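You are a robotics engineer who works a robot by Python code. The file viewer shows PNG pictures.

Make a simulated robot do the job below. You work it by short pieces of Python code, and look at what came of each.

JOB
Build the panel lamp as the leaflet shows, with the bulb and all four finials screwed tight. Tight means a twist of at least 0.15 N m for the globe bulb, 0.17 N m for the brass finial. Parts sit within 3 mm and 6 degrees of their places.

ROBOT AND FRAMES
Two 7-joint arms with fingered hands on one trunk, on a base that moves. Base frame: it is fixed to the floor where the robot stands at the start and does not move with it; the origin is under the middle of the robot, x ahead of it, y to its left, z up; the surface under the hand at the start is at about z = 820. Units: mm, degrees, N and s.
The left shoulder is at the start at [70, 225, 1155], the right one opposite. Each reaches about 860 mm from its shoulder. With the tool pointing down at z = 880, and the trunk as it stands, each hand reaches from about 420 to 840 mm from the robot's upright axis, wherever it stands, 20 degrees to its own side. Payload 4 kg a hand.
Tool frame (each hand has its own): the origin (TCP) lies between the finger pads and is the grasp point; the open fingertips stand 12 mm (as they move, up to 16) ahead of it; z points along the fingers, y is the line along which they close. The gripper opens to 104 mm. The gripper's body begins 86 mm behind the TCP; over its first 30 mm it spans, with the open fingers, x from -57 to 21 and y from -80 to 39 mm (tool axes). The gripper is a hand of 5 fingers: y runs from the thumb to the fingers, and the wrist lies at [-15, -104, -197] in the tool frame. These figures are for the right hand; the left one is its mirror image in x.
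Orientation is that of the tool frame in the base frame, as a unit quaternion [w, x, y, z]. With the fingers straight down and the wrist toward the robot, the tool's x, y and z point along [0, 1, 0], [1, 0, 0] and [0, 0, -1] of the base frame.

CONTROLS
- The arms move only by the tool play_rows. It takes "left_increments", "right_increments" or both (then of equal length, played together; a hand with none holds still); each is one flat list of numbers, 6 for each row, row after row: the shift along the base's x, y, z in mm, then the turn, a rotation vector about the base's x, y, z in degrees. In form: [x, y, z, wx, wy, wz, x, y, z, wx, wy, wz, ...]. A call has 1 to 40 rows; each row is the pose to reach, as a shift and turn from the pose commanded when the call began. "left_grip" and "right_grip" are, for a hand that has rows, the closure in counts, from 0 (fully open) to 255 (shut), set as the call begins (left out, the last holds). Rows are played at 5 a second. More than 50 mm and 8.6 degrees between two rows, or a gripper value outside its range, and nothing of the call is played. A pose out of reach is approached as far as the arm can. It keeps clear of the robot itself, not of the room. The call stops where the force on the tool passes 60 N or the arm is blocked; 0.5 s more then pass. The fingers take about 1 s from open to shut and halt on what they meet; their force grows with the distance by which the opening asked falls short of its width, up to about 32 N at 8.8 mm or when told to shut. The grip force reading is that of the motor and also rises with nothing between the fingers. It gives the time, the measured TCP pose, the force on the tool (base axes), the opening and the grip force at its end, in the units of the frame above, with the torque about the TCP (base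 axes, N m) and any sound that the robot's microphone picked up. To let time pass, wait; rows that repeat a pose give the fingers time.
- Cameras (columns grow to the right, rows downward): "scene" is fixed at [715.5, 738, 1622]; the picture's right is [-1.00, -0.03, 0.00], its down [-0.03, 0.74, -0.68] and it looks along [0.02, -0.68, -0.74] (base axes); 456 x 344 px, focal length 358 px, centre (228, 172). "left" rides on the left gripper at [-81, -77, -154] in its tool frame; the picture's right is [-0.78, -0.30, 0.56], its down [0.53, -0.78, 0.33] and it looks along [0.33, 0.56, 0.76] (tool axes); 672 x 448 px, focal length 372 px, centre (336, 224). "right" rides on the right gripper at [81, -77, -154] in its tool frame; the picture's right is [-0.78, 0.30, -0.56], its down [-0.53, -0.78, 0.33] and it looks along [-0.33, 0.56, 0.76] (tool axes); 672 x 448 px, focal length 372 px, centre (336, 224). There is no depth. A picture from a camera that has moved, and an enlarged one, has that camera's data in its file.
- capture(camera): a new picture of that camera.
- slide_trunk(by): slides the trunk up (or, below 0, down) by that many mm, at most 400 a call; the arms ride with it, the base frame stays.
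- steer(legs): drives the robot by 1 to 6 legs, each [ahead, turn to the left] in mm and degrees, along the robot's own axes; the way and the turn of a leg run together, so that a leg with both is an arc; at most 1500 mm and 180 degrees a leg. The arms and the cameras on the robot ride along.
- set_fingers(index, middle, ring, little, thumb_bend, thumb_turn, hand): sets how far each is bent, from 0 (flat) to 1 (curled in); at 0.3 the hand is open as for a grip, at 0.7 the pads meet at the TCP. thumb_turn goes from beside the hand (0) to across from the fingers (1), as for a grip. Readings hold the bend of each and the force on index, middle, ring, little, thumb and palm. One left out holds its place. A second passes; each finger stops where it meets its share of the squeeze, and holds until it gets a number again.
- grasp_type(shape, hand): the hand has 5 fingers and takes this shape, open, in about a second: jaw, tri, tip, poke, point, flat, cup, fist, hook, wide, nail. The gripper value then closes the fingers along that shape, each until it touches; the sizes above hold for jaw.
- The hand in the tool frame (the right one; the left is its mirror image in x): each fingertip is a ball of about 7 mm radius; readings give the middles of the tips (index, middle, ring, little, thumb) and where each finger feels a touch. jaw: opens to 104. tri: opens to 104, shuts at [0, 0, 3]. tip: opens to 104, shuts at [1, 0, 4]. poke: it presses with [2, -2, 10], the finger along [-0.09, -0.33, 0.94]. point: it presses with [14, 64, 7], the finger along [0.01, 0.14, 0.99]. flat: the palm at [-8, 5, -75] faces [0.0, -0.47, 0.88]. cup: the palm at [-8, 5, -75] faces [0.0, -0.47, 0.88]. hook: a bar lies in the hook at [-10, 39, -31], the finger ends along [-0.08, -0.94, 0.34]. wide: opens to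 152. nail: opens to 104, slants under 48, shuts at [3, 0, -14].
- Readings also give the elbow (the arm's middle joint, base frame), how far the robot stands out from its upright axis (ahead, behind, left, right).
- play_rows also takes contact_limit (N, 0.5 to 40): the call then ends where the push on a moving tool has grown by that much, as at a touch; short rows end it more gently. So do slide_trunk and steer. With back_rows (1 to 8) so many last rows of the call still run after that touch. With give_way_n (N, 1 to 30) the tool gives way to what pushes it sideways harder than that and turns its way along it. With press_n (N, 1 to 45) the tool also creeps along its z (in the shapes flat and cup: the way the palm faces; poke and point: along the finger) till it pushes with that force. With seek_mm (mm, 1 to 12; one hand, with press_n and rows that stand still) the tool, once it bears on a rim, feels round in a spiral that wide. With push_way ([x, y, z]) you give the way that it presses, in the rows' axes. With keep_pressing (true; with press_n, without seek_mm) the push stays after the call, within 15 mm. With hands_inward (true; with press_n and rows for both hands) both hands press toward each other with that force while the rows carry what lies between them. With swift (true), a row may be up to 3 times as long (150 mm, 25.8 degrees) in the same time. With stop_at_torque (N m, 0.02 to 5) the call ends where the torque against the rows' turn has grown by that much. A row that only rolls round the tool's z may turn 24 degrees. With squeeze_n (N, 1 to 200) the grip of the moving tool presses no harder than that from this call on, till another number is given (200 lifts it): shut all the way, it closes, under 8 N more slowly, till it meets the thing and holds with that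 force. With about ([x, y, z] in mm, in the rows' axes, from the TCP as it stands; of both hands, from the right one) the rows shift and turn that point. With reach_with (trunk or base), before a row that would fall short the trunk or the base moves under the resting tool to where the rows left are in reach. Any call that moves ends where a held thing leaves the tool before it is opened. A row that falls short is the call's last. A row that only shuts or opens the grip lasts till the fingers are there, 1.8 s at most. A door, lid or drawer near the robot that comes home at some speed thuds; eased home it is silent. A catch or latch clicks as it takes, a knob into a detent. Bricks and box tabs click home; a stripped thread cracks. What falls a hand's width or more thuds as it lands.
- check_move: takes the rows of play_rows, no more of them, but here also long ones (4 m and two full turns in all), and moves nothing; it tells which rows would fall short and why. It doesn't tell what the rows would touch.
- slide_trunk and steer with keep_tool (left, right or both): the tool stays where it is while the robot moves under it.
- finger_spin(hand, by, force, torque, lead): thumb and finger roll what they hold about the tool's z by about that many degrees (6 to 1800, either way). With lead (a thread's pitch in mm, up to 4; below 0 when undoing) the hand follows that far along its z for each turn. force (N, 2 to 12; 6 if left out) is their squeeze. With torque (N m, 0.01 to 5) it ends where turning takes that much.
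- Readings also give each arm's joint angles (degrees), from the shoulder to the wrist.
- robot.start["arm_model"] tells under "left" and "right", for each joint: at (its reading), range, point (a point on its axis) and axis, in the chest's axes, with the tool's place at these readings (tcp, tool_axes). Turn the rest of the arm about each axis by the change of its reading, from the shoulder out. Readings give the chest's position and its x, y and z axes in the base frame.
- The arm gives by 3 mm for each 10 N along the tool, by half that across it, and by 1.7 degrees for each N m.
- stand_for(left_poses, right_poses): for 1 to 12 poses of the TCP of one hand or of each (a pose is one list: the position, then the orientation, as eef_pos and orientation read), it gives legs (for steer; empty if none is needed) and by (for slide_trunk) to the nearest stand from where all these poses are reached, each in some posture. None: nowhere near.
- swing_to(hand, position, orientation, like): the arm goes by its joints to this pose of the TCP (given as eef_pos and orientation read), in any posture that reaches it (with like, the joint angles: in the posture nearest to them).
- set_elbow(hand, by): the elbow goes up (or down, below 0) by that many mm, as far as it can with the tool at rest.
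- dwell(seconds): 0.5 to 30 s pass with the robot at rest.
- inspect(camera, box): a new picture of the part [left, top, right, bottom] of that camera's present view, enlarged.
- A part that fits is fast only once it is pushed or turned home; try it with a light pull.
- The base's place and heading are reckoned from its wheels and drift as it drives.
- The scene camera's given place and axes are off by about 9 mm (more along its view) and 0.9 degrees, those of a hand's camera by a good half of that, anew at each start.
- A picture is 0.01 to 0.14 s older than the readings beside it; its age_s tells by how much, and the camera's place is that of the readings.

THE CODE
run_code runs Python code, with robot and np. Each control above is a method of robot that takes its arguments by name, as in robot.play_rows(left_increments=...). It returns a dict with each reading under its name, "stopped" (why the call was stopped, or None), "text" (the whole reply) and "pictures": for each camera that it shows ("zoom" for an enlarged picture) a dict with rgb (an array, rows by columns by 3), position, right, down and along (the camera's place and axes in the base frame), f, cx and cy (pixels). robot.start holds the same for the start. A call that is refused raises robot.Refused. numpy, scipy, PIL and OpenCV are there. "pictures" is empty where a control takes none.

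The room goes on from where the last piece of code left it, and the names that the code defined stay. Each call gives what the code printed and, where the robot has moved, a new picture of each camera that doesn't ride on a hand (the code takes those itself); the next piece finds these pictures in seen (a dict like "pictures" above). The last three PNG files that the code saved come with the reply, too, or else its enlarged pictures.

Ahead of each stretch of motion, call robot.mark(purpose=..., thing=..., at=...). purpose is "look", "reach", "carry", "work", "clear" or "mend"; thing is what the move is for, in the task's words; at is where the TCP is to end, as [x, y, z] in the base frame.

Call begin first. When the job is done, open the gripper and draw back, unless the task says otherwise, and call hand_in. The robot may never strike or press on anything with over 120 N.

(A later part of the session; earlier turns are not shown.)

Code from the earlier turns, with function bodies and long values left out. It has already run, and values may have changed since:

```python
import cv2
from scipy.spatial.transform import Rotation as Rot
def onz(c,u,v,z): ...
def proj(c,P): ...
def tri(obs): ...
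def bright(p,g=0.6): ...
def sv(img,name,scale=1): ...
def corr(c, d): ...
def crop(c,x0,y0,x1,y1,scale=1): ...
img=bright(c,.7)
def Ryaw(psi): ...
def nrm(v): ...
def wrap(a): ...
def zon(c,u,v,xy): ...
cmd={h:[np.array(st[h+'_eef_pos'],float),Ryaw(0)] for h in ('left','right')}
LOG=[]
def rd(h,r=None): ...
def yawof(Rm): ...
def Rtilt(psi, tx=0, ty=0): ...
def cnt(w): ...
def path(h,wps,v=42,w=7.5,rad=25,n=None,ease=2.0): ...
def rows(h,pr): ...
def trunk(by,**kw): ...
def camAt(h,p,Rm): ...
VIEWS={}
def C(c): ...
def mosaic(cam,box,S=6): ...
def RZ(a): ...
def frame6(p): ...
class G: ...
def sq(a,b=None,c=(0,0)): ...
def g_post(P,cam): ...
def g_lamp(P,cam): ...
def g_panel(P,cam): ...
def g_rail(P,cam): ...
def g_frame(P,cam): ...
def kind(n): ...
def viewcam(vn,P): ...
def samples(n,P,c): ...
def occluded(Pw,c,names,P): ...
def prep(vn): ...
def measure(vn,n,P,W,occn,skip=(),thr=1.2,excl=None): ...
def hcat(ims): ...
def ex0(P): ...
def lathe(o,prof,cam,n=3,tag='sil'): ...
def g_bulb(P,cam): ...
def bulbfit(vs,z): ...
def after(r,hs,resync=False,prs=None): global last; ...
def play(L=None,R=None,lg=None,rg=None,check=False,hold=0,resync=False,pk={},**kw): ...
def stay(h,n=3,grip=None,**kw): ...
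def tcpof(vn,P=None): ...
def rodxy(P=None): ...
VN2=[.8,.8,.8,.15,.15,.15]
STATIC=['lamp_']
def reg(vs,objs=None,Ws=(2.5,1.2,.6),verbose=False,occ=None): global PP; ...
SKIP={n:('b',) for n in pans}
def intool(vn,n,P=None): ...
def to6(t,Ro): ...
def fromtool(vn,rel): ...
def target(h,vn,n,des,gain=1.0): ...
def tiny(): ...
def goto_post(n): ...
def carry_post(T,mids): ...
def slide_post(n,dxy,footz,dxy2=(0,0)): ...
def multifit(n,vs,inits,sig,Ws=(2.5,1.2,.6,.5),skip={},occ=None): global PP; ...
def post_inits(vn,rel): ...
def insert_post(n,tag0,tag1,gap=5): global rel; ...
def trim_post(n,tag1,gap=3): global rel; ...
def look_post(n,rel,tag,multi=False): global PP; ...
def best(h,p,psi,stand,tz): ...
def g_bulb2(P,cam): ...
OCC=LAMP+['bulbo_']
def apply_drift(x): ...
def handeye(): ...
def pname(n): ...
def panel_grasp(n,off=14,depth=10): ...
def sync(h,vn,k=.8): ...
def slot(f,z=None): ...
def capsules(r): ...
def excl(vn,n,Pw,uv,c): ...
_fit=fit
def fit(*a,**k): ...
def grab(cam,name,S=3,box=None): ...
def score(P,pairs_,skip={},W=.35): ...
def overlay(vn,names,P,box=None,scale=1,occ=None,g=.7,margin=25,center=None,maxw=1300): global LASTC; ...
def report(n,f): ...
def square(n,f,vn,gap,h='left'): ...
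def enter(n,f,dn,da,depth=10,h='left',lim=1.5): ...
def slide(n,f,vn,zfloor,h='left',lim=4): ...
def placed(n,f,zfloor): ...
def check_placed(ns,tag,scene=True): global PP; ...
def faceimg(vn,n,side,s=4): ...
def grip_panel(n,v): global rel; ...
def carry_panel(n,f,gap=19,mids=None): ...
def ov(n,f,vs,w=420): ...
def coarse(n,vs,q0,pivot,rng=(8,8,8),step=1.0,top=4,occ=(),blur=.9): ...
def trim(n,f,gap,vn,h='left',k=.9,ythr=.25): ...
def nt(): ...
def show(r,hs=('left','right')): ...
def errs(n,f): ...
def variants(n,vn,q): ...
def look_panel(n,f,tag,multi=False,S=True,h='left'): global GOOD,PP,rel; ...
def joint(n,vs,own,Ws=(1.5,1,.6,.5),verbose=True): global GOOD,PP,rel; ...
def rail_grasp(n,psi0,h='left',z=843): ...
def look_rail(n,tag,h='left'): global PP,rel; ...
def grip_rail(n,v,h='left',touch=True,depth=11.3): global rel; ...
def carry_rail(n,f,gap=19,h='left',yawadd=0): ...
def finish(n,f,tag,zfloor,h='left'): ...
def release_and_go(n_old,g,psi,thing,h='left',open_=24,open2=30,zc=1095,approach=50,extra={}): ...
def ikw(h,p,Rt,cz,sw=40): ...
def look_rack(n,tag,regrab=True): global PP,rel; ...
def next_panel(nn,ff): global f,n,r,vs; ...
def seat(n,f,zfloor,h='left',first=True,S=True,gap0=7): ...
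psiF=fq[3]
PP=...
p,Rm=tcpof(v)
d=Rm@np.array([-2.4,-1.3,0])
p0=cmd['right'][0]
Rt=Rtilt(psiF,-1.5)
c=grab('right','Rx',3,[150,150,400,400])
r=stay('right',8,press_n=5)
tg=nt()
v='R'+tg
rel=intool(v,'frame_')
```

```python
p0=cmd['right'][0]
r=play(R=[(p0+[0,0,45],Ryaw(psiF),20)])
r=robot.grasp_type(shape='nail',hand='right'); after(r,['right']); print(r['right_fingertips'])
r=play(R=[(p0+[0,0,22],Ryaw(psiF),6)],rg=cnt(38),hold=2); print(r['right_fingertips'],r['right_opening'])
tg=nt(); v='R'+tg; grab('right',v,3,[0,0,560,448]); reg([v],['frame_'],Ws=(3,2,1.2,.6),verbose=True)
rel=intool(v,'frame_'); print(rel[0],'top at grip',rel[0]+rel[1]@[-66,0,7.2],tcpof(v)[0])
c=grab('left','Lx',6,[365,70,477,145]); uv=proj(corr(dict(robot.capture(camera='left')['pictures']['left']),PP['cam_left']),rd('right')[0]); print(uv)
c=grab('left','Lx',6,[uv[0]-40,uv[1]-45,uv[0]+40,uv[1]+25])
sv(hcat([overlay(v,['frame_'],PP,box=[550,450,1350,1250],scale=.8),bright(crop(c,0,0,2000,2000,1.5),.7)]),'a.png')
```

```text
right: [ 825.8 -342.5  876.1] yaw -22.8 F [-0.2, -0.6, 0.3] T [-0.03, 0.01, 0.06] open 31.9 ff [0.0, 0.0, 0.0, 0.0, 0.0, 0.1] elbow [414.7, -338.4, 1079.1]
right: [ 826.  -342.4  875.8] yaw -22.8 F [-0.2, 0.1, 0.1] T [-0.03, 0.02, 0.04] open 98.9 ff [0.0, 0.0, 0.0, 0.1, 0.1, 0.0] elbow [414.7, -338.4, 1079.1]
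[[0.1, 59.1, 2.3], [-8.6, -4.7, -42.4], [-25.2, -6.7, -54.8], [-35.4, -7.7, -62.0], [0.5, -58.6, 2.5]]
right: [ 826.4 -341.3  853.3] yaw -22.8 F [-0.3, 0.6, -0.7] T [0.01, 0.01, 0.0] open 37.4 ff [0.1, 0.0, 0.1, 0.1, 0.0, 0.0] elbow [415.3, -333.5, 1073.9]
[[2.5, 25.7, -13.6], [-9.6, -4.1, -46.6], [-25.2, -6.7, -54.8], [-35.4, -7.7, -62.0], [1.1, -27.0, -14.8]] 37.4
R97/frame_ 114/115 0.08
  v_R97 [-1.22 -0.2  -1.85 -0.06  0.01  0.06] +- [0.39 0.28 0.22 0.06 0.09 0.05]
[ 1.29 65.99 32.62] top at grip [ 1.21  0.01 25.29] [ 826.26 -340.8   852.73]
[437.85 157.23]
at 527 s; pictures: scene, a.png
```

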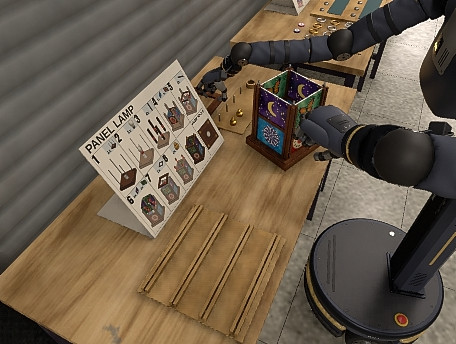

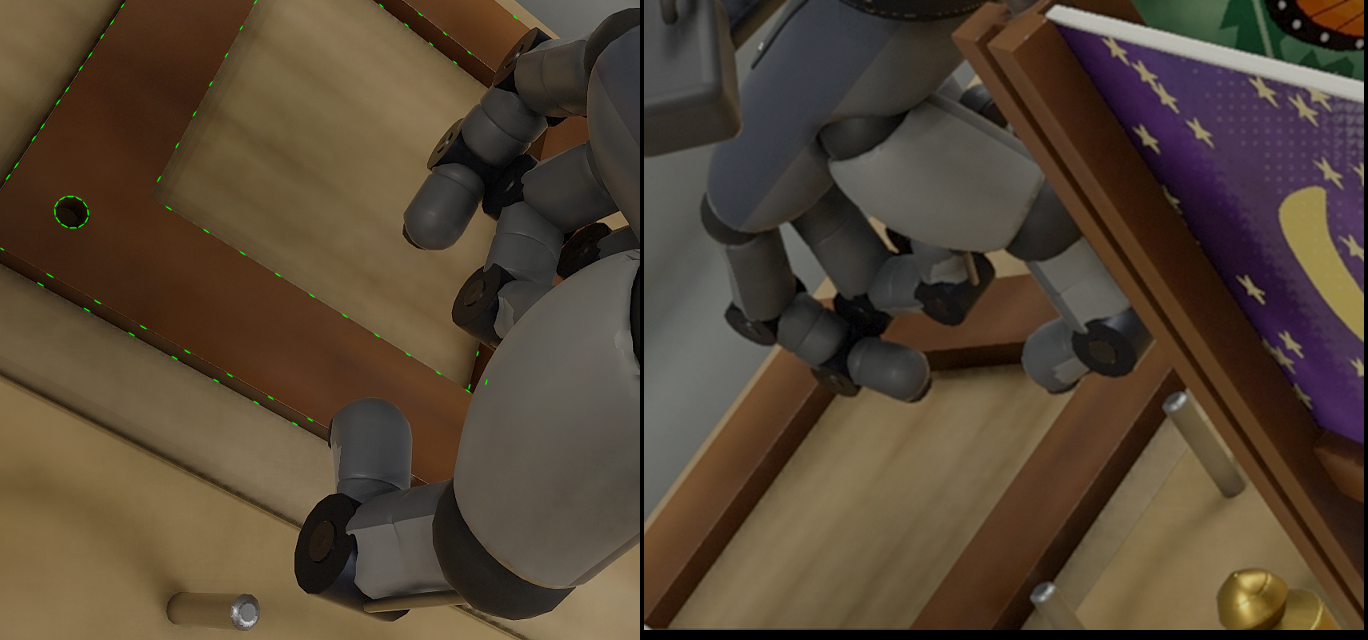

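```python
PP['v_Lx']=PP['v_L94']
cL=crop(viewcam('Lx',PP),0,0,2000,2000,1.5); cR=crop(viewcam(v,PP),550,450,1350,1250,.8)
p,Rm=tcpof(v)
for nm_,a,b in (('index nail',(406,232),(926-644,387)),('thumb DIP',(320,540),(1105-644,352)),('pin top',(245,611),(1176-644,400)),('index ball',(431,221),(900-644,376)),('thumb ball',(372,436),(1052-644,365)),('index DIP',(444,145),(835-644,378))):
    Pw,res_=tri([(cR,)+a,(cL,)+b]); print(nm_,Rm.T@(Pw-p),res_)
print('cam L dir in tool',Rm.T@nrm(p-cL['position']))
grab('right','Rz',6,[300,200,412,275]); PP['v_Rz']=PP['v_'+v]
# side view of the tips, turned upright
def upright(vn,cen,rad,s=12):
    c=viewcam(vn,PP); d=nrm(cen-c['position']); rt=nrm(np.cross(d,[0,0,1])); dn=np.cross(d,rt)
    g=np.arange(-rad,rad,1/s); U,V=np.meshgrid(g,g[:int(len(g)*.6)]+rad*.4); uv=proj(c,cen+U[...,None]*rt+V[...,None]*dn).astype(np.float32)-.5
    return cv2.remap(bright(c,.55),uv[...,0],uv[...,1],cv2.INTER_CUBIC)
sv(upright('Lx',p+Rm@[0,0,-18],62,10),'a.png'); sv(bright(VIEWS['Rz'],.55),'b.png')
```

```text
index nail [ 3.33 21.84 -7.88] [1.41 1.41]
thumb DIP [  7.35 -48.15 -19.04] [0.03 0.03]
pin top [  8.83 -60.7   -3.83] [0.06 0.06]
index ball [  2.42  25.78 -12.86] [0.53 0.53]
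thumb ball [  1.19 -24.37 -12.31] [1.38 1.38]
index DIP [  8.03  41.04 -18.67] [0.17 0.17]
cam L dir in tool [-0.53  0.69  0.48]
at 527 s; pictures: a.png, b.png
```

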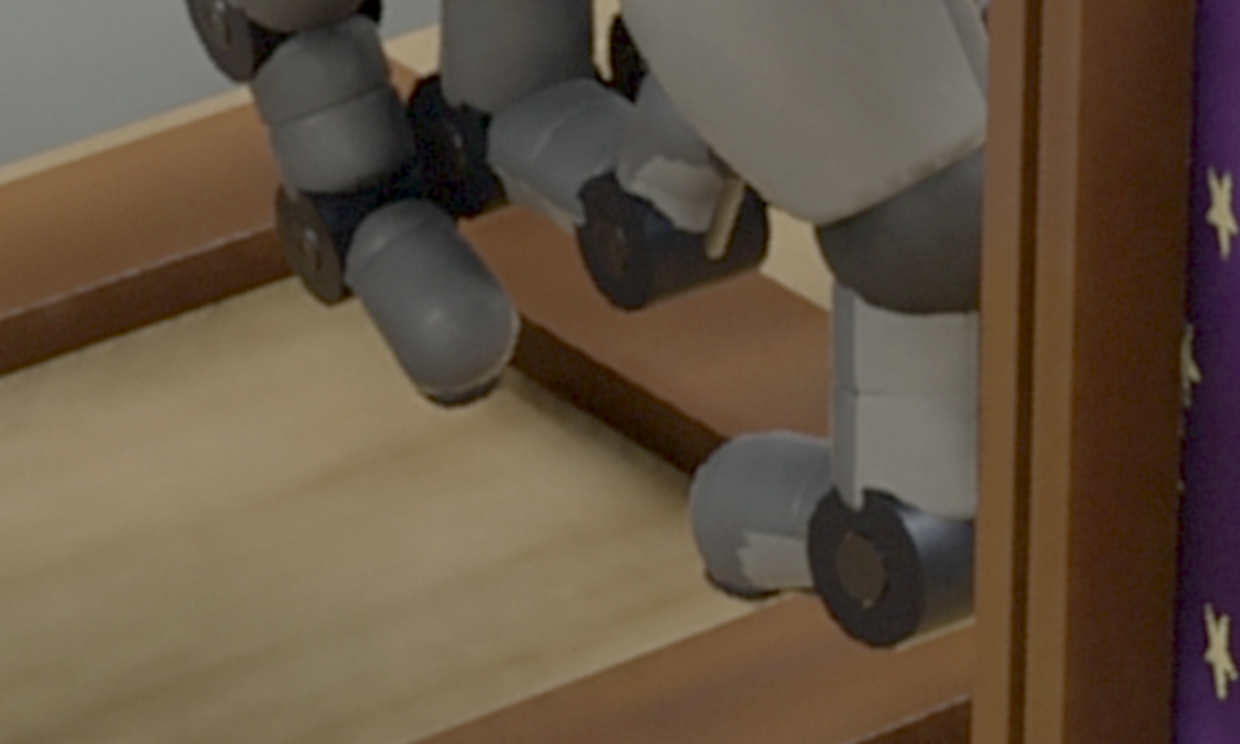

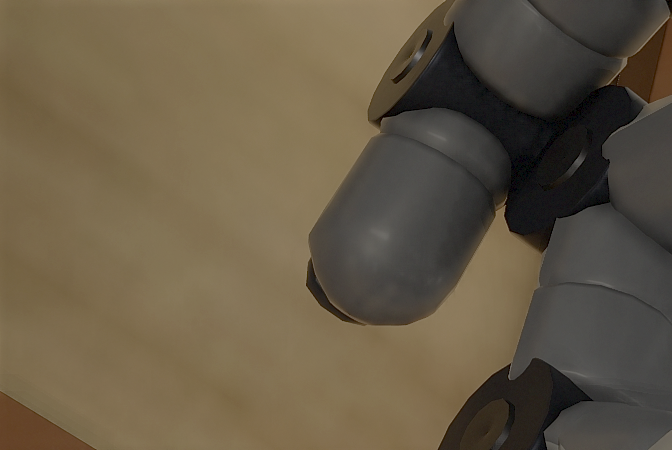

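```python
robot.mark(purpose='mend',thing='top frame',at=[826.,-341.,831.])
p0=cmd['right'][0].copy(); zv=rel[0][2]
r=play(R=[(p0+[0,0,22],None,15)],pk=dict(ease=1))
r=robot.grasp_type(shape='tri',hand='right'); after(r,['right'])
r=stay('right',2,cnt(34))
d=Ryaw(psiF)@np.array([1.0,0,0])
r=play(R=[(p0+d-[0,0,8],None,10)],hold=2); print(r['right_fingertips'],r['right_opening'])
tg=nt(); v='R'+tg; grab('right',v,3,[0,0,560,448]); reg([v],['frame_'],Ws=(3,2,1.2,.6),verbose=True)
rel=intool(v,'frame_'); print(rel[0],'top at grip',rel[0]+rel[1]@[-66,0,7.2],np.degrees(Rot.from_matrix(rel[1]@Ryaw(0)).as_rotvec())); tiny()
```

```text
right: [ 826.4 -341.6  874.3] yaw -22.8 F [0.3, -0.1, -0.1] T [-0.03, 0.0, 0.01] open 37.2 ff [0.0, 0.1, 0.0, 0.1, 0.1, 0.0] elbow [414.5, -337.0, 1078.4]
right: [ 826.2 -341.3  874.3] yaw -22.8 F [-0.2, -0.5, -0.1] T [0.0, -0.02, -0.01] open 93.4 ff [0.0, 0.1, 0.0, 0.0, 0.0, 0.0] elbow [414.5, -337.0, 1078.4]
right: [ 826.3 -341.4  874.3] yaw -22.8 F [0.5, -0.1, -0.4] T [0.01, 0.02, 0.03] open 34.2 ff [0.1, 0.0, 0.0, 0.1, 0.0, 0.0] elbow [414.5, -337.0, 1078.4]
right: [ 826.9 -341.5  844.1] yaw -22.8 F [0.9, 1.0, -1.1] T [0.0, 0.0, 0.05] open 34.2 ff [0.1, 0.0, 0.0, 0.0, 0.1, 0.0] elbow [418.3, -328.1, 1073.1]
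[[8.4, 24.2, 4.3], [-9.4, 24.0, 4.5], [-25.2, -6.7, -54.8], [-36.0, -7.8, -60.8], [0.0, -24.1, 2.9]] 34.2
R98/frame_ 111/119 0.08
  v_R98 [-1.86  0.32 -1.27 -0.02 -0.02  0.04] +- [0.38 0.27 0.23 0.07 0.09 0.05]
[ 0.4  66.78 23.9 ] top at grip [ 0.33  0.74 17.09] [-0.34  0.09 -0.05]
at 533 s; pictures: scene, a.png
```

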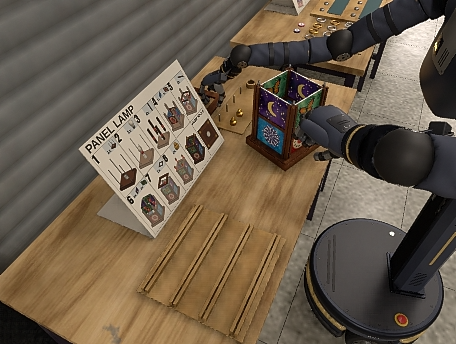

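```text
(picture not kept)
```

```python
p0=cmd['right'][0].copy()
r=play(R=[(p0+Ryaw(psiF)@[0.3,0.7,11.5],Rtilt(psiF,-1.5),3)],pk=dict(ease=1,w=.6))
r=stay('right',7,press_n=6); print(r['right_fingertips'],r.get('right_touch'),r.get('right_mean force'))
r=stay('right',5,255,squeeze_n=14); print(r['right_fingertips'],r.get('right_touch'),r.get('right_mean force'),r['right_grasp_force'])
tg=nt(); v='R'+tg; grab('right',v,3,[0,0,560,448]); reg([v],['frame_'],Ws=(3,2,1.2,.6),verbose=True)
rel=intool(v,'frame_'); print(rel[0],'top at grip',rel[0]+rel[1]@[-66,0,7.2],np.degrees(Rot.from_matrix(rel[1]@Ryaw(0)).as_rotvec()))
sv(overlay(v,['frame_'],PP,box=[450,450,1200,1200],scale=.7),'a.png')
```

```text
right: [ 827.5 -339.9  832.4] yaw -23.0 F [1.1, 0.3, 0.1] T [0.0, 0.02, -0.03] open 34.2 ff [0.1, 0.1, 0.1, 0.1, 0.1, 0.0] elbow [414.3, -328.1, 1071.6]
right: [ 827.7 -339.7  831.9] yaw -22.6 F [0.0, -0.8, 6.8] T [0.09, 0.16, 0.03] open 33.7 ff [0.0, 0.1, 0.0, 0.1, 6.1, 0.0] elbow [415.2, -326.3, 1072.0]
[[8.4, 24.2, 4.3], [-9.4, 24.0, 4.5], [-25.2, -6.7, -54.8], [-36.0, -7.8, -60.8], [0.0, -24.1, 2.9]] [None, None, None, None, [2.8, -27.5, 11.8]] [-0.02, -0.17, 4.93]
right: [ 827.5 -340.4  832.2] yaw -22.7 F [-0.9, 0.1, 6.2] T [0.04, 0.06, -0.02] open 24.3 ff [6.2, 5.4, 0.0, 0.0, 15.1, 0.0] elbow [415.2, -326.3, 1072.0]
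[[9.2, 18.2, 3.5], [-8.6, 17.6, 2.7], [-24.7, -6.2, -63.9], [-35.6, -6.5, -70.0], [-0.1, -20.2, 2.9]] [[9.3, 13.3, 5.1], [-8.5, 13.5, 5.6], None, None, [-0.1, -16.0, 5.8]] [-2.13, 0.24, 6.58] 14.4
R99/frame_ 104/111 0.09
  v_R99 [-0.86 -0.4   0.14  0.02  0.01  0.1 ] +- [0.37 0.34 0.35 0.09 0.08 0.06]
[-1.47 65.33 13.8 ] top at grip [-1.41 -0.49  5.09] [ 1.31 -0.05  0.05]
at 538 s; pictures: scene, a.png
```

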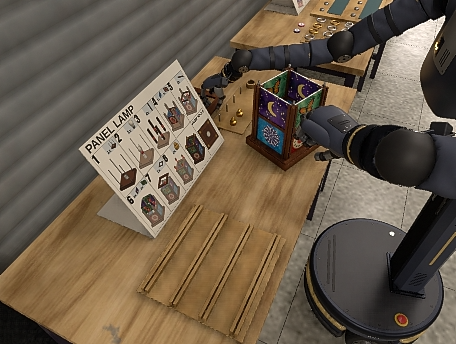

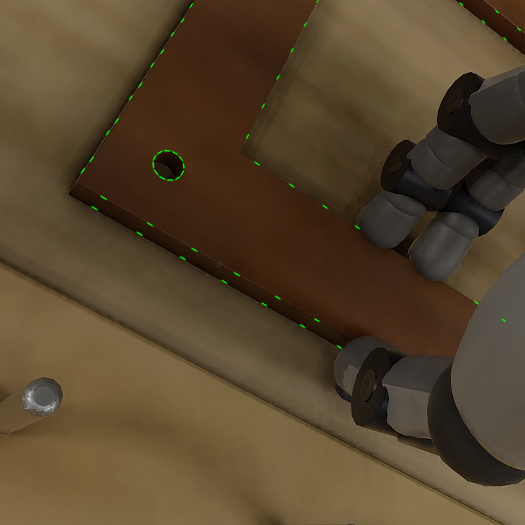

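```python
import inspect as _i
robot.mark(purpose='carry',thing='top frame',at=[534.5,-192.8,1056])
p0=cmd['right'][0].copy()
r=play(R=[(p0+[0,0,13],None,2.0)],hold=3)
print(r['right_touch'],r['right_fingertips'],r['right_finger forces'],r['right_mean force'],r['right_wrist_torque'])
v=nt(); grab('right','R'+str(v)); print('R'+str(v))
```

```text
right: [ 827.7 -341.6  841. ] yaw -22.8 F [0.1, -0.5, -1.0] T [0.01, 0.0, 0.01] open 20.7 ff [2.1, 4.6, 0.0, 0.1, 7.1, 0.0] elbow [411.9, -329.6, 1070.4]
[[11.9, 13.7, 9.9], [-5.0, 14.4, 9.4], None, None, [-4.8, -13.2, 9.9]] [[7.6, 14.3, 2.5], [-8.5, 16.6, 2.9], [-24.8, -4.3, -64.4], [-36.7, -5.1, -70.2], [0.3, -13.0, 1.0]] [2.1, 4.6, 0.0, 0.1, 7.1, 0.0] [0.22, -0.1, -0.42] [0.01, 0.0, 0.01]
R100
at 540 s; pictures: scene, 2288_zoom.png, 2289_zoom.png, 2290_zoom.png
```

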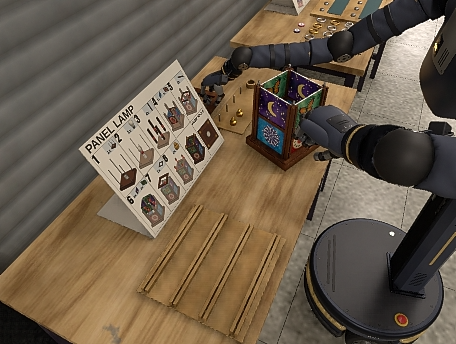

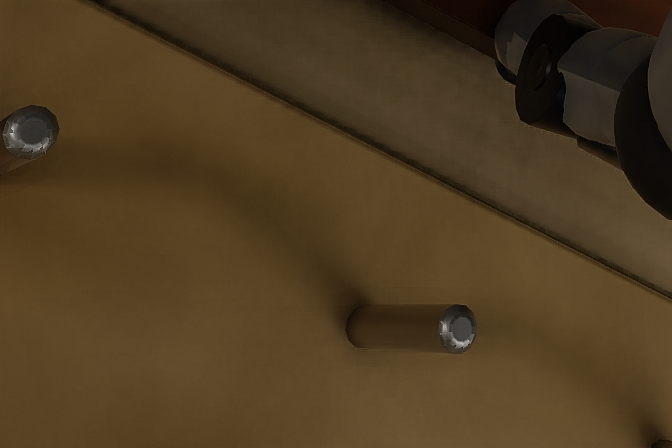

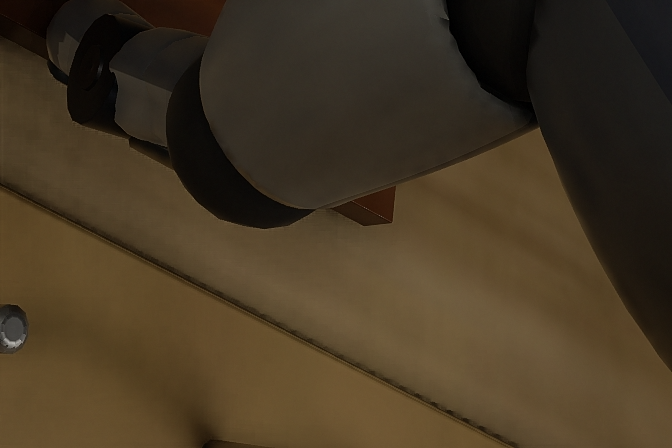

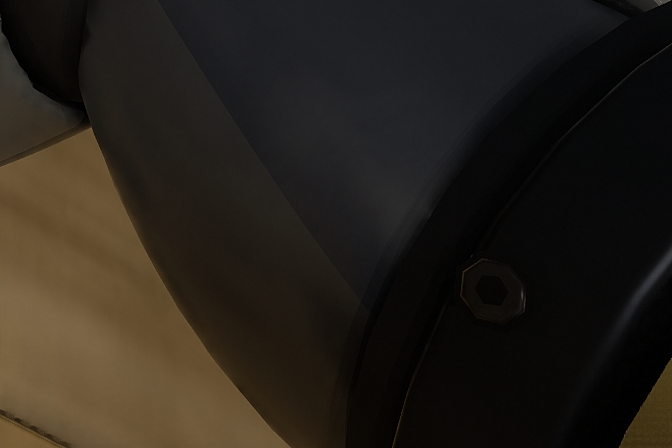

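```python
print(r['text'][:1500]); print(cmd['right'])
c=VIEWS['R100']
sv(bright(crop(c,0,0,672,448,2),.6),'a.png')
```

```text
t: 540.4
left_eef_pos: [583.7, 241.2, 1171.3]
left_orientation: [0.212, 0.947, 0.237, 0.054]
left_contact_force: [2.0, 0.0, 0.2]
left_mean force: [0.02, -0.25, -0.04]
left_wrist_torque: [-0.07, 0.03, -0.02]
left_opening: 23.0
left_grasp_force: 0.0
left_shape: tri
left_bend: [0.6, 0.61, 0.95, 0.96, 0.61, 1.0]
left_finger forces: [0.1, 0.1, 0.0, 0.0, 0.1, 0.0]
left_fingertips: [[-8.3, 19.3, 3.6], [7.9, 18.4, 4.0], [25.2, -7.4, -55.8], [37.1, -7.8, -62.5], [0.2, -20.9, 3.2]]
left_joint angles: [64.5, 110.6, -68.3, 125.3, 149.8, -39.8, -65.4]
left_elbow: [227.0, 519.0, 1339.0]
right_eef_pos: [827.7, -341.6, 841.0]
right_orientation: [0.009, 0.833, 0.553, 0.005]
right_contact_force: [0.1, -0.5, -1.0]
right_mean force: [0.22, -0.1, -0.42]
right_wrist_torque: [0.01, 0.0, 0.01]
right_opening: 20.7
right_grasp_force: 14.2
right_shape: tri
right_bend: [0.66, 0.63, 1.0, 1.0, 0.63, 1.0]
right_finger forces: [2.1, 4.6, 0.0, 0.1, 7.1, 0.0]
right_fingertips: [[7.6, 14.3, 2.5], [-8.5, 16.6, 2.9], [-24.8, -4.3, -64.4], [-36.7, -5.1, -70.2], [0.3, -13.0, 1.0]]
right_touch: [[11.9, 13.7, 9.9], [-5.0, 14.4, 9.4], -, -, [-4.8, -13.2, 9.9]]
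right_joint angles: [44.9, 8.8, -29.0, 47.5, 5.1, -53.7, 34.9]
right_elbow: [411.9, -329.6, 1070.4]
right joints allow a turn about the tool's z of: [40.0, -50.0]
trunk travel left (down, up): [-787.0, 153.0]
robot x, y, heading: [149.3, -11.8, -9.8]
stands out: [777.0, 270.0, 605.0, 337.0]
chest position: [150.6, -12.6, 1292.4]
chest axes: [[0.9852, -0.1711, -
[array([ 827.7, -339.7,  844.9]), array([[ 0.39,  0.92,  0.02],
       [ 0.92, -0.39, -0.01],
       [ 0.  ,  0.03, -1.  ]])]
at 540 s; pictures: a.png
```

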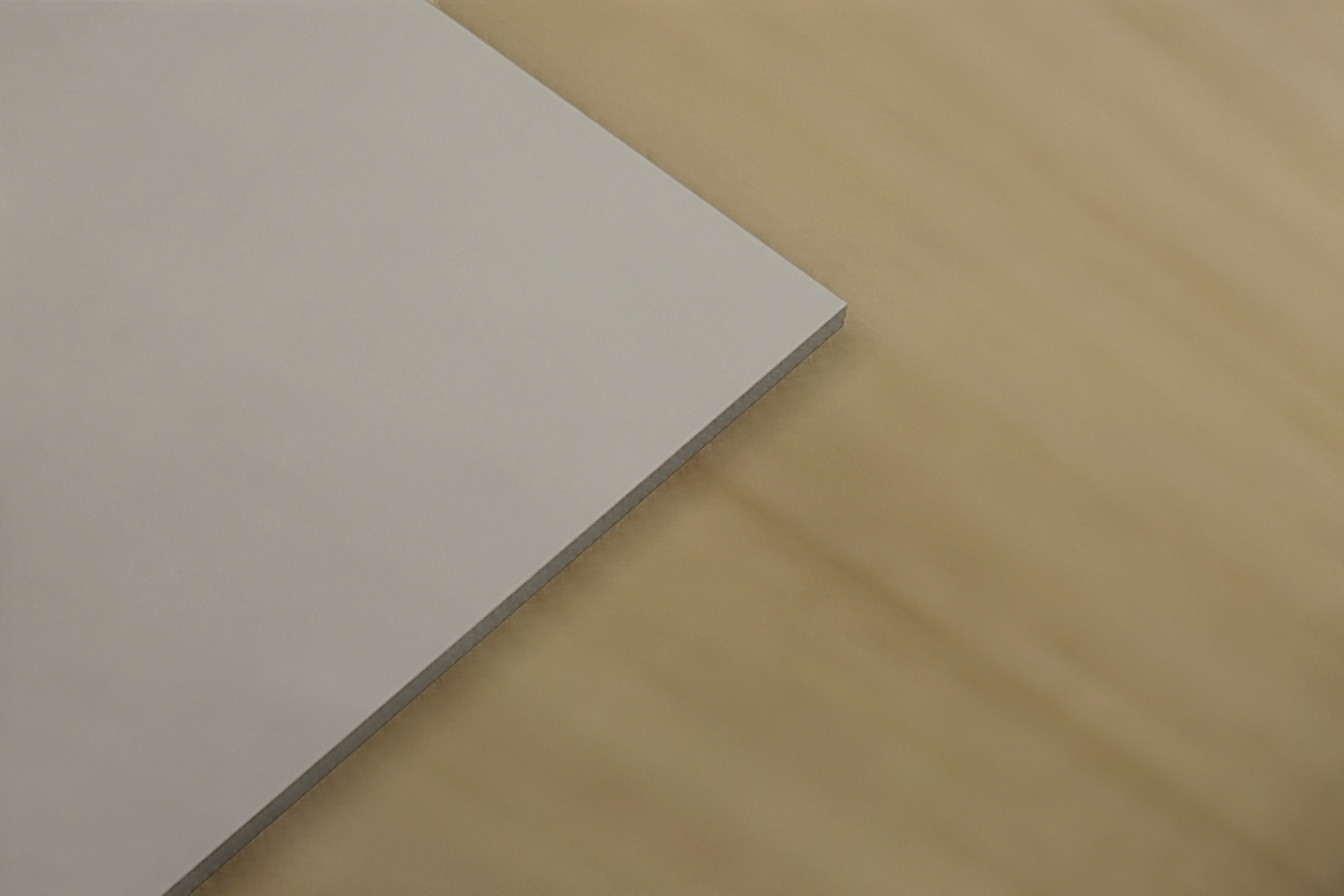

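```python
print(c['rgb'].shape)
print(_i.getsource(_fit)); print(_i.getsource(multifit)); print(STATIC, SKIP, OCC, PP['frame_'])
sv(bright(c,.6),'a.png',scale=.65)
```

```text
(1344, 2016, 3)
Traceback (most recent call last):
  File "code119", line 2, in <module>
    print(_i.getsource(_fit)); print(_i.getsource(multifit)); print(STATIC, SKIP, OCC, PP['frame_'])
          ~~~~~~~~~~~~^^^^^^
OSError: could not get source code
at 540 s; pictures: none, as the robot has not moved
```

```python
print(STATIC, SKIP, OCC, PP['frame_'])
print({k:v for k,v in PP.items() if k.startswith('v_R9')}); print(VN2 if 'VN2' in globals() else None)
sv(overlay('R100',['frame_'],PP,box=[0,0,2016,1344],scale=.65),'a.png')
```

```text
(P, pairs, free, Ws=(2, 1, 0.6, 0.4), extra=None, occ=None, skip={}, verbose=True, excl=None)
(n, vs, inits, sig, Ws=(2.5, 1.2, 0.6, 0.5), skip={}, occ=None)
['lamp_'] {'panel_moonF': ('b',), 'panel_red2': ('b',), 'panel_red3': ('b',), 'panel_moonN': ('b',), 'panel_greenF': ('b',), 'panel_blue2': ('b',), 'panel_blue3': ('b',), 'panel_greenN': ('b',), 'bulb_': ('bad', 'cap'), 'post_4': ('b',), 'post_3': ('b',), 'post_2': ('b',), 'post_1': ('b',)} ['lamp_', 'post_1', 'post_2', 'post_3', 'post_4', 'bulbo_'] [ 887.63 -365.27  820.24  -22.8     0.      0.  ]
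{'v_R90': array([ 0.89,  0.26, -0.46,  0.1 , -0.11,  0.  ]), 'v_R91': array([ 0.83,  0.08, -0.53,  0.07, -0.11,  0.  ]), 'v_R92': array([ 0.93, -0.07, -0.67,  0.06, -0.11, -0.01]), 'v_R93': array([ 0.91,  0.1 , -0.62,  0.08, -0.12,  0.01]), 'v_R94': array([-1.46, -1.25, -1.49,  0.14, -0.07, -0.08]), 'v_R95': array([-2.43,  0.85, -1.55,  0.02, -0.16,  0.11]), 'v_R96': array([-1.8 , -0.63, -1.79,  0.15,  0.01,  0.12]), 'v_R97': array([-1.22, -0.2 , -1.85, -0.06,  0.01,  0.06]), 'v_R98': array([-1.86,  0.32, -1.27, -0.02, -0.02,  0.04]), 'v_R99': array([-0.86, -0.4 ,  0.14,  0.02,  0.01,  0.1 ])}
[0.8, 0.8, 0.8, 0.15, 0.15, 0.15]
at 540 s; pictures: a.png
```

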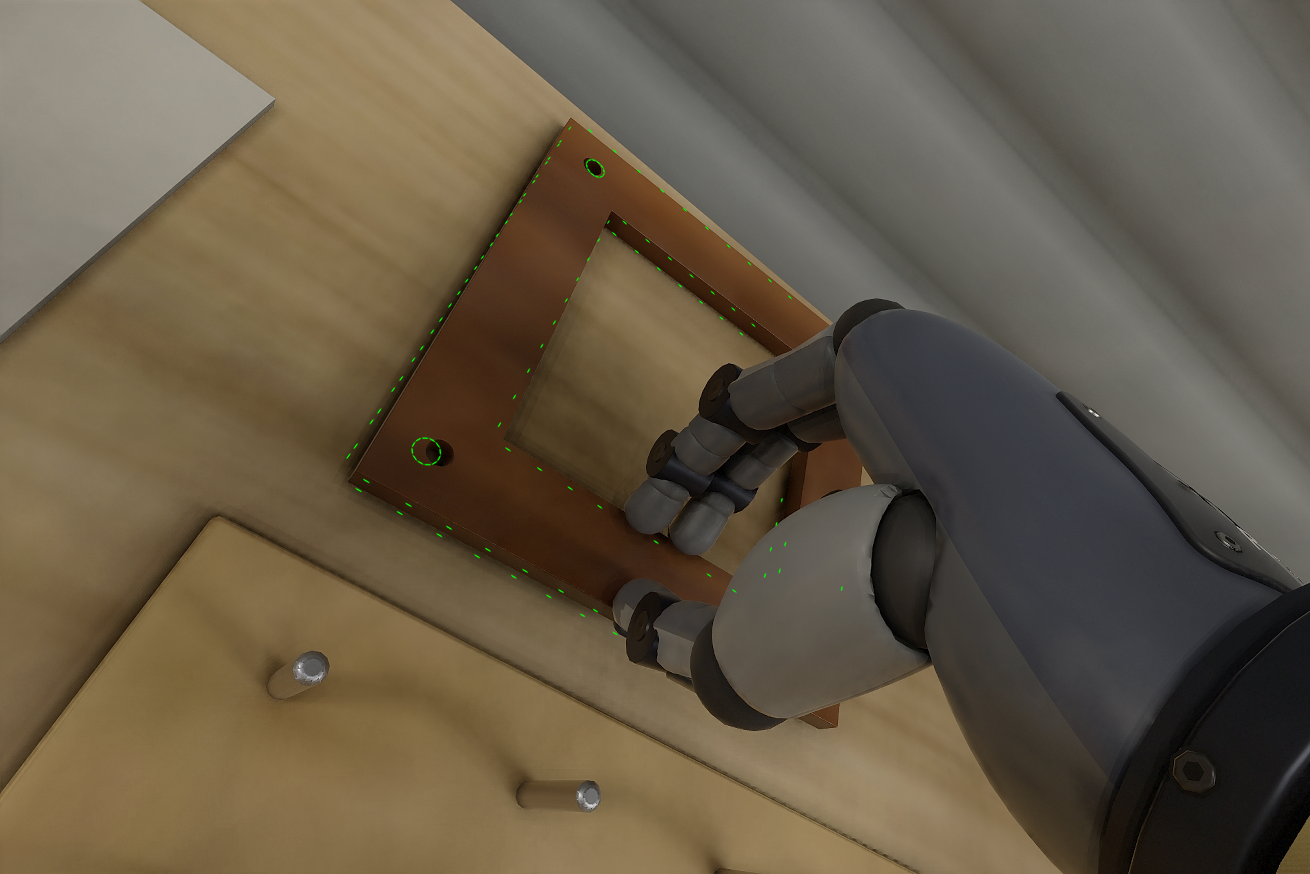

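```python
cmd['right'][0]=rd('right')[0].copy()
PP['v_R100']=np.array([-1.3,-0.2,-1.0,0.02,-0.02,0.07])
F0=PP['frame_'].copy()
multifit('frame_',['R100'],[F0+[0,0,dz,0,a,b] for dz,a,b in [(0,0,0),(3,0,2),(3,0,-2),(3,2,0),(3,-2,0)]],[5,5,5,3,4,4])
print(PP['frame_'], intool('R100','frame_'))
t,Ro=frame6(PP['frame_'])
for sx in(-80,80):
    for sy in (-80,80): print((t+Ro@[sx,sy,0]).round(1))
sv(overlay('R100',['frame_'],PP,box=[400,100,1500,1200],scale=1.1),'a.png')
```

```text
R100/frame_ 106/114 0.10
  frame_ [ 888.31 -364.47  822.3   -21.14    0.89    1.42] +- [0.22 0.13 0.29 0.04 0.12 0.11]
[ 888.31 -364.47  822.3   -21.14    0.89    1.42] (array([ 1.24, 66.1 , 20.13]), array([[ 0.03,  1.  , -0.01],
       [ 1.  , -0.03,  0.05],
       [ 0.05, -0.01, -1.  ]]))
[ 784.9 -410.3  824.1]
[ 842.6 -261.   825. ]
[ 934.  -467.9  819.6]
[ 991.7 -318.7  820.5]
at 540 s; pictures: a.png
```

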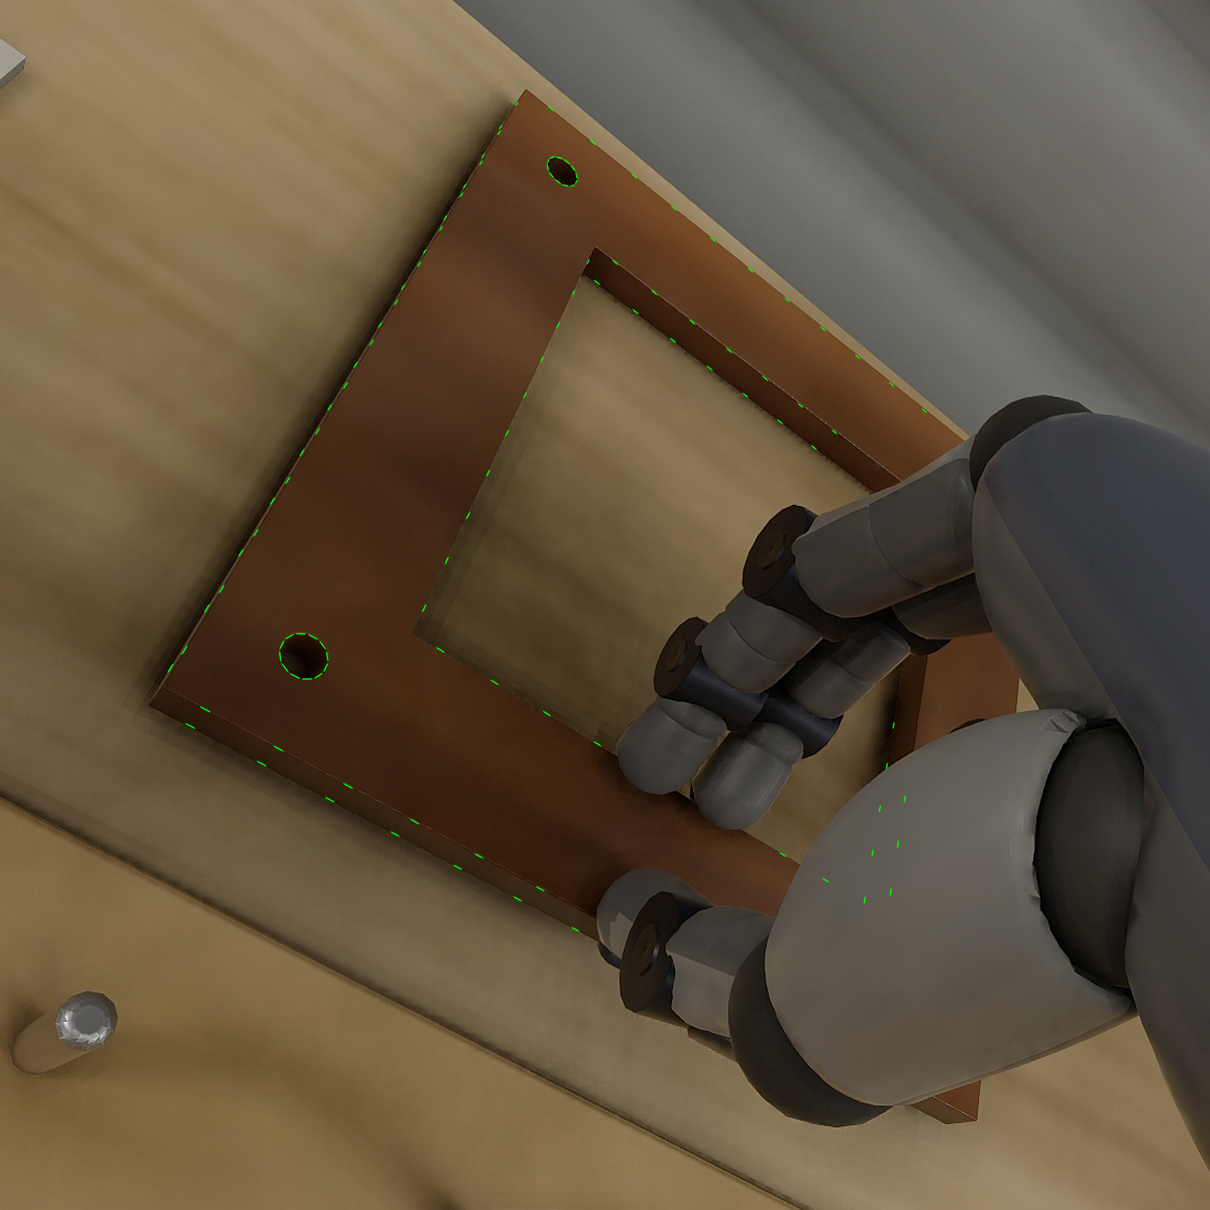

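```python
for l in LOG[-16:]:
    print(l['t'],l['stopped'],l.get('right_shape'),l['right_eef_pos'],'open',l['right_opening'],'F',l['right_contact_force'],'T',l['right_wrist_torque'],'\n   tips',[l['right_fingertips'][i] for i in (0,1,4)],'bend',l['right_bend'],'\n   ff',l['right_finger forces'],'touch',l.get('right_touch'))
print(list(VIEWS))
```

```text
514.2 None tri [827.7, -337.7, 846.8] open 35.4 F [0.1, 0.3, -0.4] T [0.01, 0.0, -0.02] 
   tips [[8.9, 25.4, 4.6], [-8.1, 25.9, 4.4], [-0.4, -26.1, 2.0]] bend [0.56, 0.56, 0.95, 0.96, 0.57, 1.0] 
   ff [0.0, 0.1, 0.0, 0.1, 0.1, 0.0] touch None
517.2 stopped in row 12 (right hand): the force on the tool changed by as much as was asked; the commanded pose now lies on the row's line, as far along as the tool got tri [826.3, -340.8, 832.1] open 37.2 F [-0.5, 0.7, 0.7] T [-0.03, 0.03, 0.01] 
   tips [[8.9, 25.4, 4.6], [-8.1, 25.9, 4.4], [0.1, -26.7, 2.6]] bend [0.56, 0.56, 0.95, 0.96, 0.56, 1.0] 
   ff [0.0, 0.1, 0.0, 0.0, 0.1, 0.0] touch None
519.7 None tri [825.5, -341.5, 833.1] open 22.7 F [-0.4, 0.1, 2.9] T [-0.03, -0.03, -0.03] 
   tips [[7.9, 17.9, 4.0], [-8.6, 18.4, 3.2], [0.0, -20.6, 2.7]] bend [0.61, 0.62, 0.99, 1.0, 0.61, 1.0] 
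   ff [4.4, 2.9, 0.0, 0.1, 7.3, 0.0] touch [[8.6, 12.9, 5.7], [-8.9, 13.5, 5.9], None, None, [-0.4, -14.9, 5.3]]
520.9 None tri [825.6, -341.2, 831.8] open 34.1 F [0.1, -0.1, 2.0] T [0.01, 0.03, -0.01] 
   tips [[9.3, 22.6, 4.5], [-7.4, 22.8, 2.9], [0.3, -24.2, 3.3]] bend [0.57, 0.59, 0.99, 1.0, 0.56, 1.0] 
   ff [0.0, 0.1, 0.0, 0.0, 1.6, 0.1] touch [None, None, None, None, [3.2, -28.2, 12.1]]
522.7 None tri [825.3, -341.4, 832.1] open 33.0 F [-0.7, -0.1, 5.3] T [0.04, 0.16, 0.04] 
   tips [[9.3, 22.6, 4.5], [-7.4, 22.8, 2.9], [0.3, -24.2, 3.3]] bend [0.57, 0.59, 0.99, 1.0, 0.57, 1.0] 
   ff [0.0, 0.1, 0.0, 0.1, 5.1, 0.0] touch [None, None, None, None, [4.3, -28.1, 11.4]]
524.1 None tri [825.8, -342.5, 876.1] open 31.9 F [-0.2, -0.6, 0.3] T [-0.03, 0.01, 0.06] 
   tips [[9.3, 22.6, 4.5], [-8.0, 24.1, 3.7], [0.3, -24.2, 3.3]] bend [0.57, 0.57, 0.95, 0.96, 0.58, 1.0] 
   ff [0.0, 0.0, 0.0, 0.0, 0.0, 0.1] touch None
525.0 None nail [826.0, -342.4, 875.8] open 98.9 F [-0.2, 0.1, 0.1] T [-0.03, 0.02, 0.04] 
   tips [[0.1, 59.1, 2.3], [-8.6, -4.7, -42.4], [0.5, -58.6, 2.5]] bend [0.3, 0.9, 0.95, 0.96, 0.33, 0.98] 
   ff [0.0, 0.0, 0.0, 0.1, 0.1, 0.0] touch None
527.0 None nail [826.4, -341.3, 853.3] open 37.4 F [-0.3, 0.6, -0.7] T [0.01, 0.01, 0.0] 
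   tips [[2.5, 25.7, -13.6], [-9.6, -4.1, -46.6], [1.1, -27.0, -14.8]] bend [0.67, 0.93, 0.95, 0.96, 0.45, 1.0] 
   ff [0.1, 0.0, 0.1, 0.1, 0.0, 0.0] touch None
528.1 None nail [826.4, -341.6, 874.3] open 37.2 F [0.3, -0.1, -0.1] T [-0.03, 0.0, 0.01] 
   tips [[2.5, 25.7, -13.6], [-9.6, -4.1, -46.6], [1.1, -27.0, -14.8]] bend [0.67, 0.93, 0.95, 0.96, 0.45, 1.0] 
   ff [0.0, 0.1, 0.0, 0.1, 0.1, 0.0] touch None
529.0 None tri [826.2, -341.3, 874.3] open 93.4 F [-0.2, -0.5, -0.1] T [0.0, -0.02, -0.01] 
   tips [[7.5, 55.7, 2.5], [-9.1, 56.8, 4.3], [0.8, -58.2, 2.2]] bend [0.33, 0.33, 0.95, 0.96, 0.35, 0.98] 
   ff [0.0, 0.1, 0.0, 0.0, 0.0, 0.0] touch None
531.1 None tri [826.3, -341.4, 874.3] open 34.2 F [0.5, -0.1, -0.4] T [0.01, 0.02, 0.03] 
   tips [[8.4, 24.2, 4.3], [-9.4, 24.0, 4.5], [0.0, -24.1, 2.9]] bend [0.57, 0.57, 0.95, 0.96, 0.57, 1.0] 
   ff [0.1, 0.0, 0.0, 0.1, 0.0, 0.0] touch None
532.7 None tri [826.9, -341.5, 844.1] open 34.2 F [0.9, 1.0, -1.1] T [0.0, 0.0, 0.05] 
   tips [[8.4, 24.2, 4.3], [-9.4, 24.0, 4.5], [0.0, -24.1, 2.9]] bend [0.57, 0.57, 0.95, 0.96, 0.57, 1.0] 
   ff [0.1, 0.0, 0.0, 0.0, 0.1, 0.0] touch None
533.9 None tri [827.5, -339.9, 832.4] open 34.2 F [1.1, 0.3, 0.1] T [0.0, 0.02, -0.03] 
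   tips [[8.4, 24.2, 4.3], [-9.4, 24.0, 4.5], [0.0, -24.1, 2.9]] bend [0.57, 0.57, 0.95, 0.96, 0.57, 1.0] 
   ff [0.1, 0.1, 0.1, 0.1, 0.1, 0.0] touch None
535.8 None tri [827.7, -339.7, 831.9] open 33.7 F [0.0, -0.8, 6.8] T [0.09, 0.16, 0.03] 
   tips [[8.4, 24.2, 4.3], [-9.4, 24.0, 4.5], [0.0, -24.1, 2.9]] bend [0.57, 0.57, 0.95, 0.96, 0.58, 1.0] 
   ff [0.0, 0.1, 0.0, 0.1, 6.1, 0.0] touch [None, None, None, None, [2.8, -27.5, 11.8]]
537.9 None tri [827.5, -340.4, 832.2] open 24.3 F [-0.9, 0.1, 6.2] T [0.04, 0.06, -0.02] 
   tips [[9.2, 18.2, 3.5], [-8.6, 17.6, 2.7], [-0.1, -20.2, 2.9]] bend [0.62, 0.62, 1.0, 1.0, 0.6, 1.0] 
   ff [6.2, 5.4, 0.0, 0.0, 15.1, 0.0] touch [[9.3, 13.3, 5.1], [-8.5, 13.5, 5.6], None, None, [-0.1, -16.0, 5.8]]
540.4 None tri [827.7, -341.6, 841.0] open 20.7 F [0.1, -0.5, -1.0] T [0.01, 0.0, 0.01] 
   tips [[7.6, 14.3, 2.5], [-8.5, 16.6, 2.9], [0.3, -13.0, 1.0]] bend [0.66, 0.63, 1.0, 1.0, 0.63, 1.0] 
   ff [2.1, 4.6, 0.0, 0.1, 7.1, 0.0] touch [[11.9, 13.7, 9.9], [-5.0, 14.4, 9.4], None, None, [-4.8, -13.2, 9.9]]
['R0', 'L0', 'S1', 'S85', 'L86', 'R86', 'S86', 'L87', 'R87', 'S87', 'L88', 'R88', 'S88', 'L89', 'R89', 'S89', 'L90', 'R90', 'S90', 'L91', 'R91', 'S91', 'L92', 'R92', 'S92', 'L93', 'R93', 'S93', 'Rx', 'R94', 'L94', 'S94', 'R95', 'R96', 'R97', 'Lx', 'Rz', 'R98', 'R99', 'R100']
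at 540 s; pictures: none, as the robot has not moved
```

```python
c=viewcam('R100',PP)
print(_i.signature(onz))
p,Rm=tcpof('R100'); Ry=Ryaw(-22.8)
def T(P): return (Ry.T@(np.array(P)-p)).round(1)
s=1/.65
for nm,uv,z in [('pin1 top',(310,667),857),('pin1 bot',(283,683),827.3),('pin2 top',(587,796),857),('pin2 bot',(530,794),827.3),('pin3 bot',(722,880),827.3),('corner',(218,518),827.3),('edge',(560,692),827.3),('edge2',(900,868),827.3)]:
    P=onz(c,(uv[0]*s,uv[1]*s),z); print(nm,np.round(P,1),T(P))
t,Ro=frame6(PP['frame_'])
for q in [(-80,-80,0),(-80,80,0),(80,-80,0),(80,80,0)]: print(q,T(t+Ro@q))
img=bright(crop(c,250,700,1500,1344,1.0),.6); sv(img,'a.png')
```

```text
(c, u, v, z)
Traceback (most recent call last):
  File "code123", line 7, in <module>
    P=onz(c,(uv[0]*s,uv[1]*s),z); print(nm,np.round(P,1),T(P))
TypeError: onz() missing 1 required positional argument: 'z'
at 540 s; pictures: none, as the robot has not moved
```

```python
for nm,uv,z in [('pin1 top',(310,667),857),('pin1 bot',(283,683),827.3),('pin2 top',(587,796),857),('pin2 bot',(530,794),827.3),('pin3 bot',(722,880),827.3),('corner',(218,518),827.3),('edge',(560,692),827.3),('edge2',(900,868),827.3)]:
    P=onz(c,uv[0]*s,uv[1]*s,z); print(nm,np.round(P,1),T(P))
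t,Ro=frame6(PP['frame_'])
for q in [(-80,-80,0),(-80,80,0),(80,-80,0),(80,80,0)]: print(q,T(t+Ro@q))
img=bright(crop(c,250,700,1500,1344,1.0),.6); sv(img,'a.png')
```

```text
pin1 top [ 796.1 -253.2  857. ] [ 68.  -61.6 -16. ]
pin1 bot [ 796.4 -253.7  827.3] [ 67.7 -61.1  13.7]
pin2 top [ 772.8 -308.   857. ] [  8.5 -61.9 -16. ]
pin2 bot [ 772.8 -309.5  827.3] [  7.1 -61.3  13.7]
pin3 bot [ 749.6 -364.4  827.3] [-52.5 -61.4  13.7]
corner [ 829.2 -236.3  827.3] [ 96.5 -37.6  13.7]
edge [ 795.3 -317.   827.3] [  8.9 -37.6  13.7]
edge2 [ 745.1 -434.1  827.3] [-118.5  -38.5   13.7]
(-80, -80, 0) [-81.1 -11.1  16.9]
(-80, 80, 0) [ 78.9 -15.7  16. ]
(80, -80, 0) [-76.4 148.8  21.5]
(80, 80, 0) [ 83.5 144.1  20.6]
at 540 s; pictures: a.png
```

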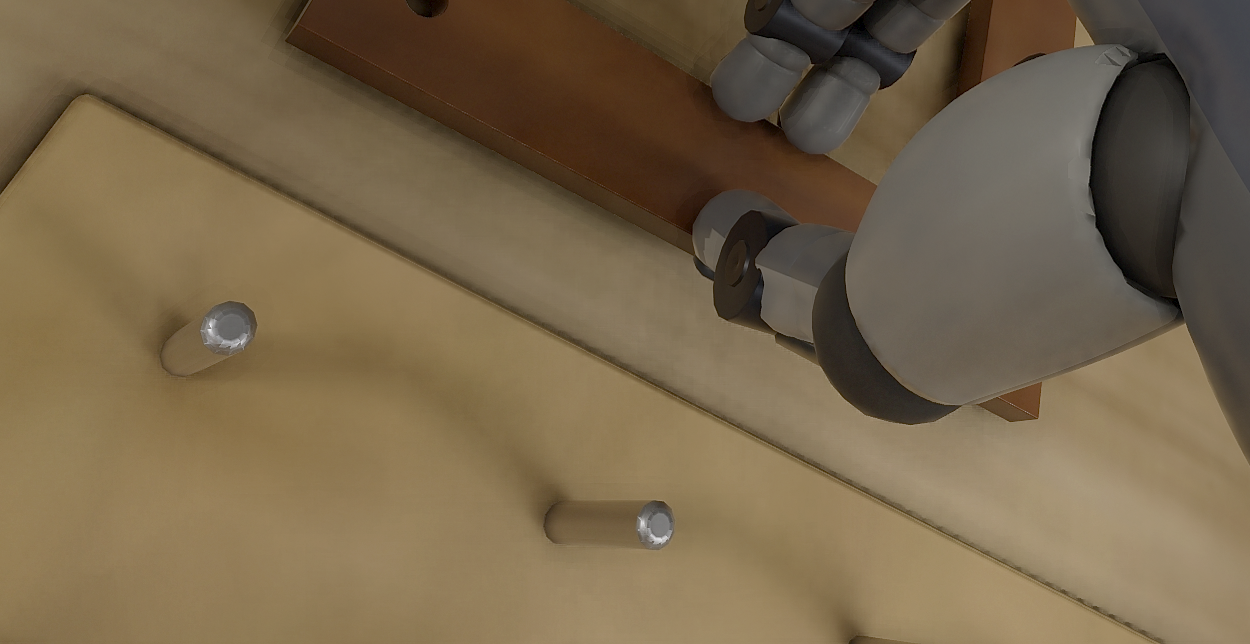

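```python
robot.mark(purpose='mend',thing='top frame',at=[787,-346,846])
p0=cmd['right'][0].copy(); Rn=Rtilt(-22.8,0.7)
p1=p0+[0,0,6.0]; p2=p1+Ry@[-20,-36,0]
print(p2)
r=play(R=[(p1,Rn,2.0),(p2,None,5.0)],hold=2,contact_limit=5)
print(r['stopped'],r['right_touch'],r['right_fingertips'],r['right_finger forces'],r['right_mean force'])
v='R'+nt(); grab('right',v); PP['v_'+v]=PP['v_R100'].copy()
rel=intool('R100','frame_'); q=fromtool(v,rel)
multifit('frame_',[v],[q,q+[0,0,-3,0,0,0]],[5,5,5,3,4,4])
print(v,intool(v,'frame_'))
t,Ro=frame6(PP['frame_'])
for q in [(-80,-80,0),(-80,80,0),(80,-80,0),(80,80,0)]: print(q,T(t+Ro@q),(t+Ro@q)[2].round(1))
sv(overlay(v,['frame_'],PP,box=[300,100,1500,1344],scale=1.0),'a.png')
```

```text
[ 786.76 -346.09  847.  ]
right: [ 785.4 -344.3  846.6] yaw -22.7 F [-0.5, -0.3, -0.6] T [0.01, -0.06, 0.02] open 20.6 ff [1.9, 4.8, 0.0, 0.0, 6.8, 0.0] elbow [377.0, -351.9, 1044.9]
None [[12.3, 14.3, 9.7], [-8.2, 15.1, 11.3], None, None, [-5.2, -12.8, 9.0]] [[7.6, 14.3, 2.5], [-8.0, 17.5, 3.4], [-24.8, -4.3, -64.4], [-36.7, -5.1, -70.2], [0.5, -11.7, 1.0]] [1.9, 4.8, 0.0, 0.0, 6.8, 0.0] [-0.13, 0.37, -0.49]
R101/frame_ 109/117 0.10
  frame_ [ 846.64 -367.25  824.93  -19.5     1.39    3.52] +- [0.17 0.12 0.24 0.04 0.11 0.09]
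R101 (array([ 2.98, 66.33, 21.07]), array([[ 0.06,  1.  , -0.  ],
       [ 1.  , -0.06,  0.05],
       [ 0.05, -0.01, -1.  ]]))
(-80, -80, 0) [-102.   -45.9   11. ] 830.0
(-80, 80, 0) [ 57.8 -55.1  10.6] 830.4
(80, -80, 0) [-92.7 113.5  21.6] 819.5
(80, 80, 0) [ 67.  104.3  21.2] 819.9
at 544 s; pictures: scene, a.png
```

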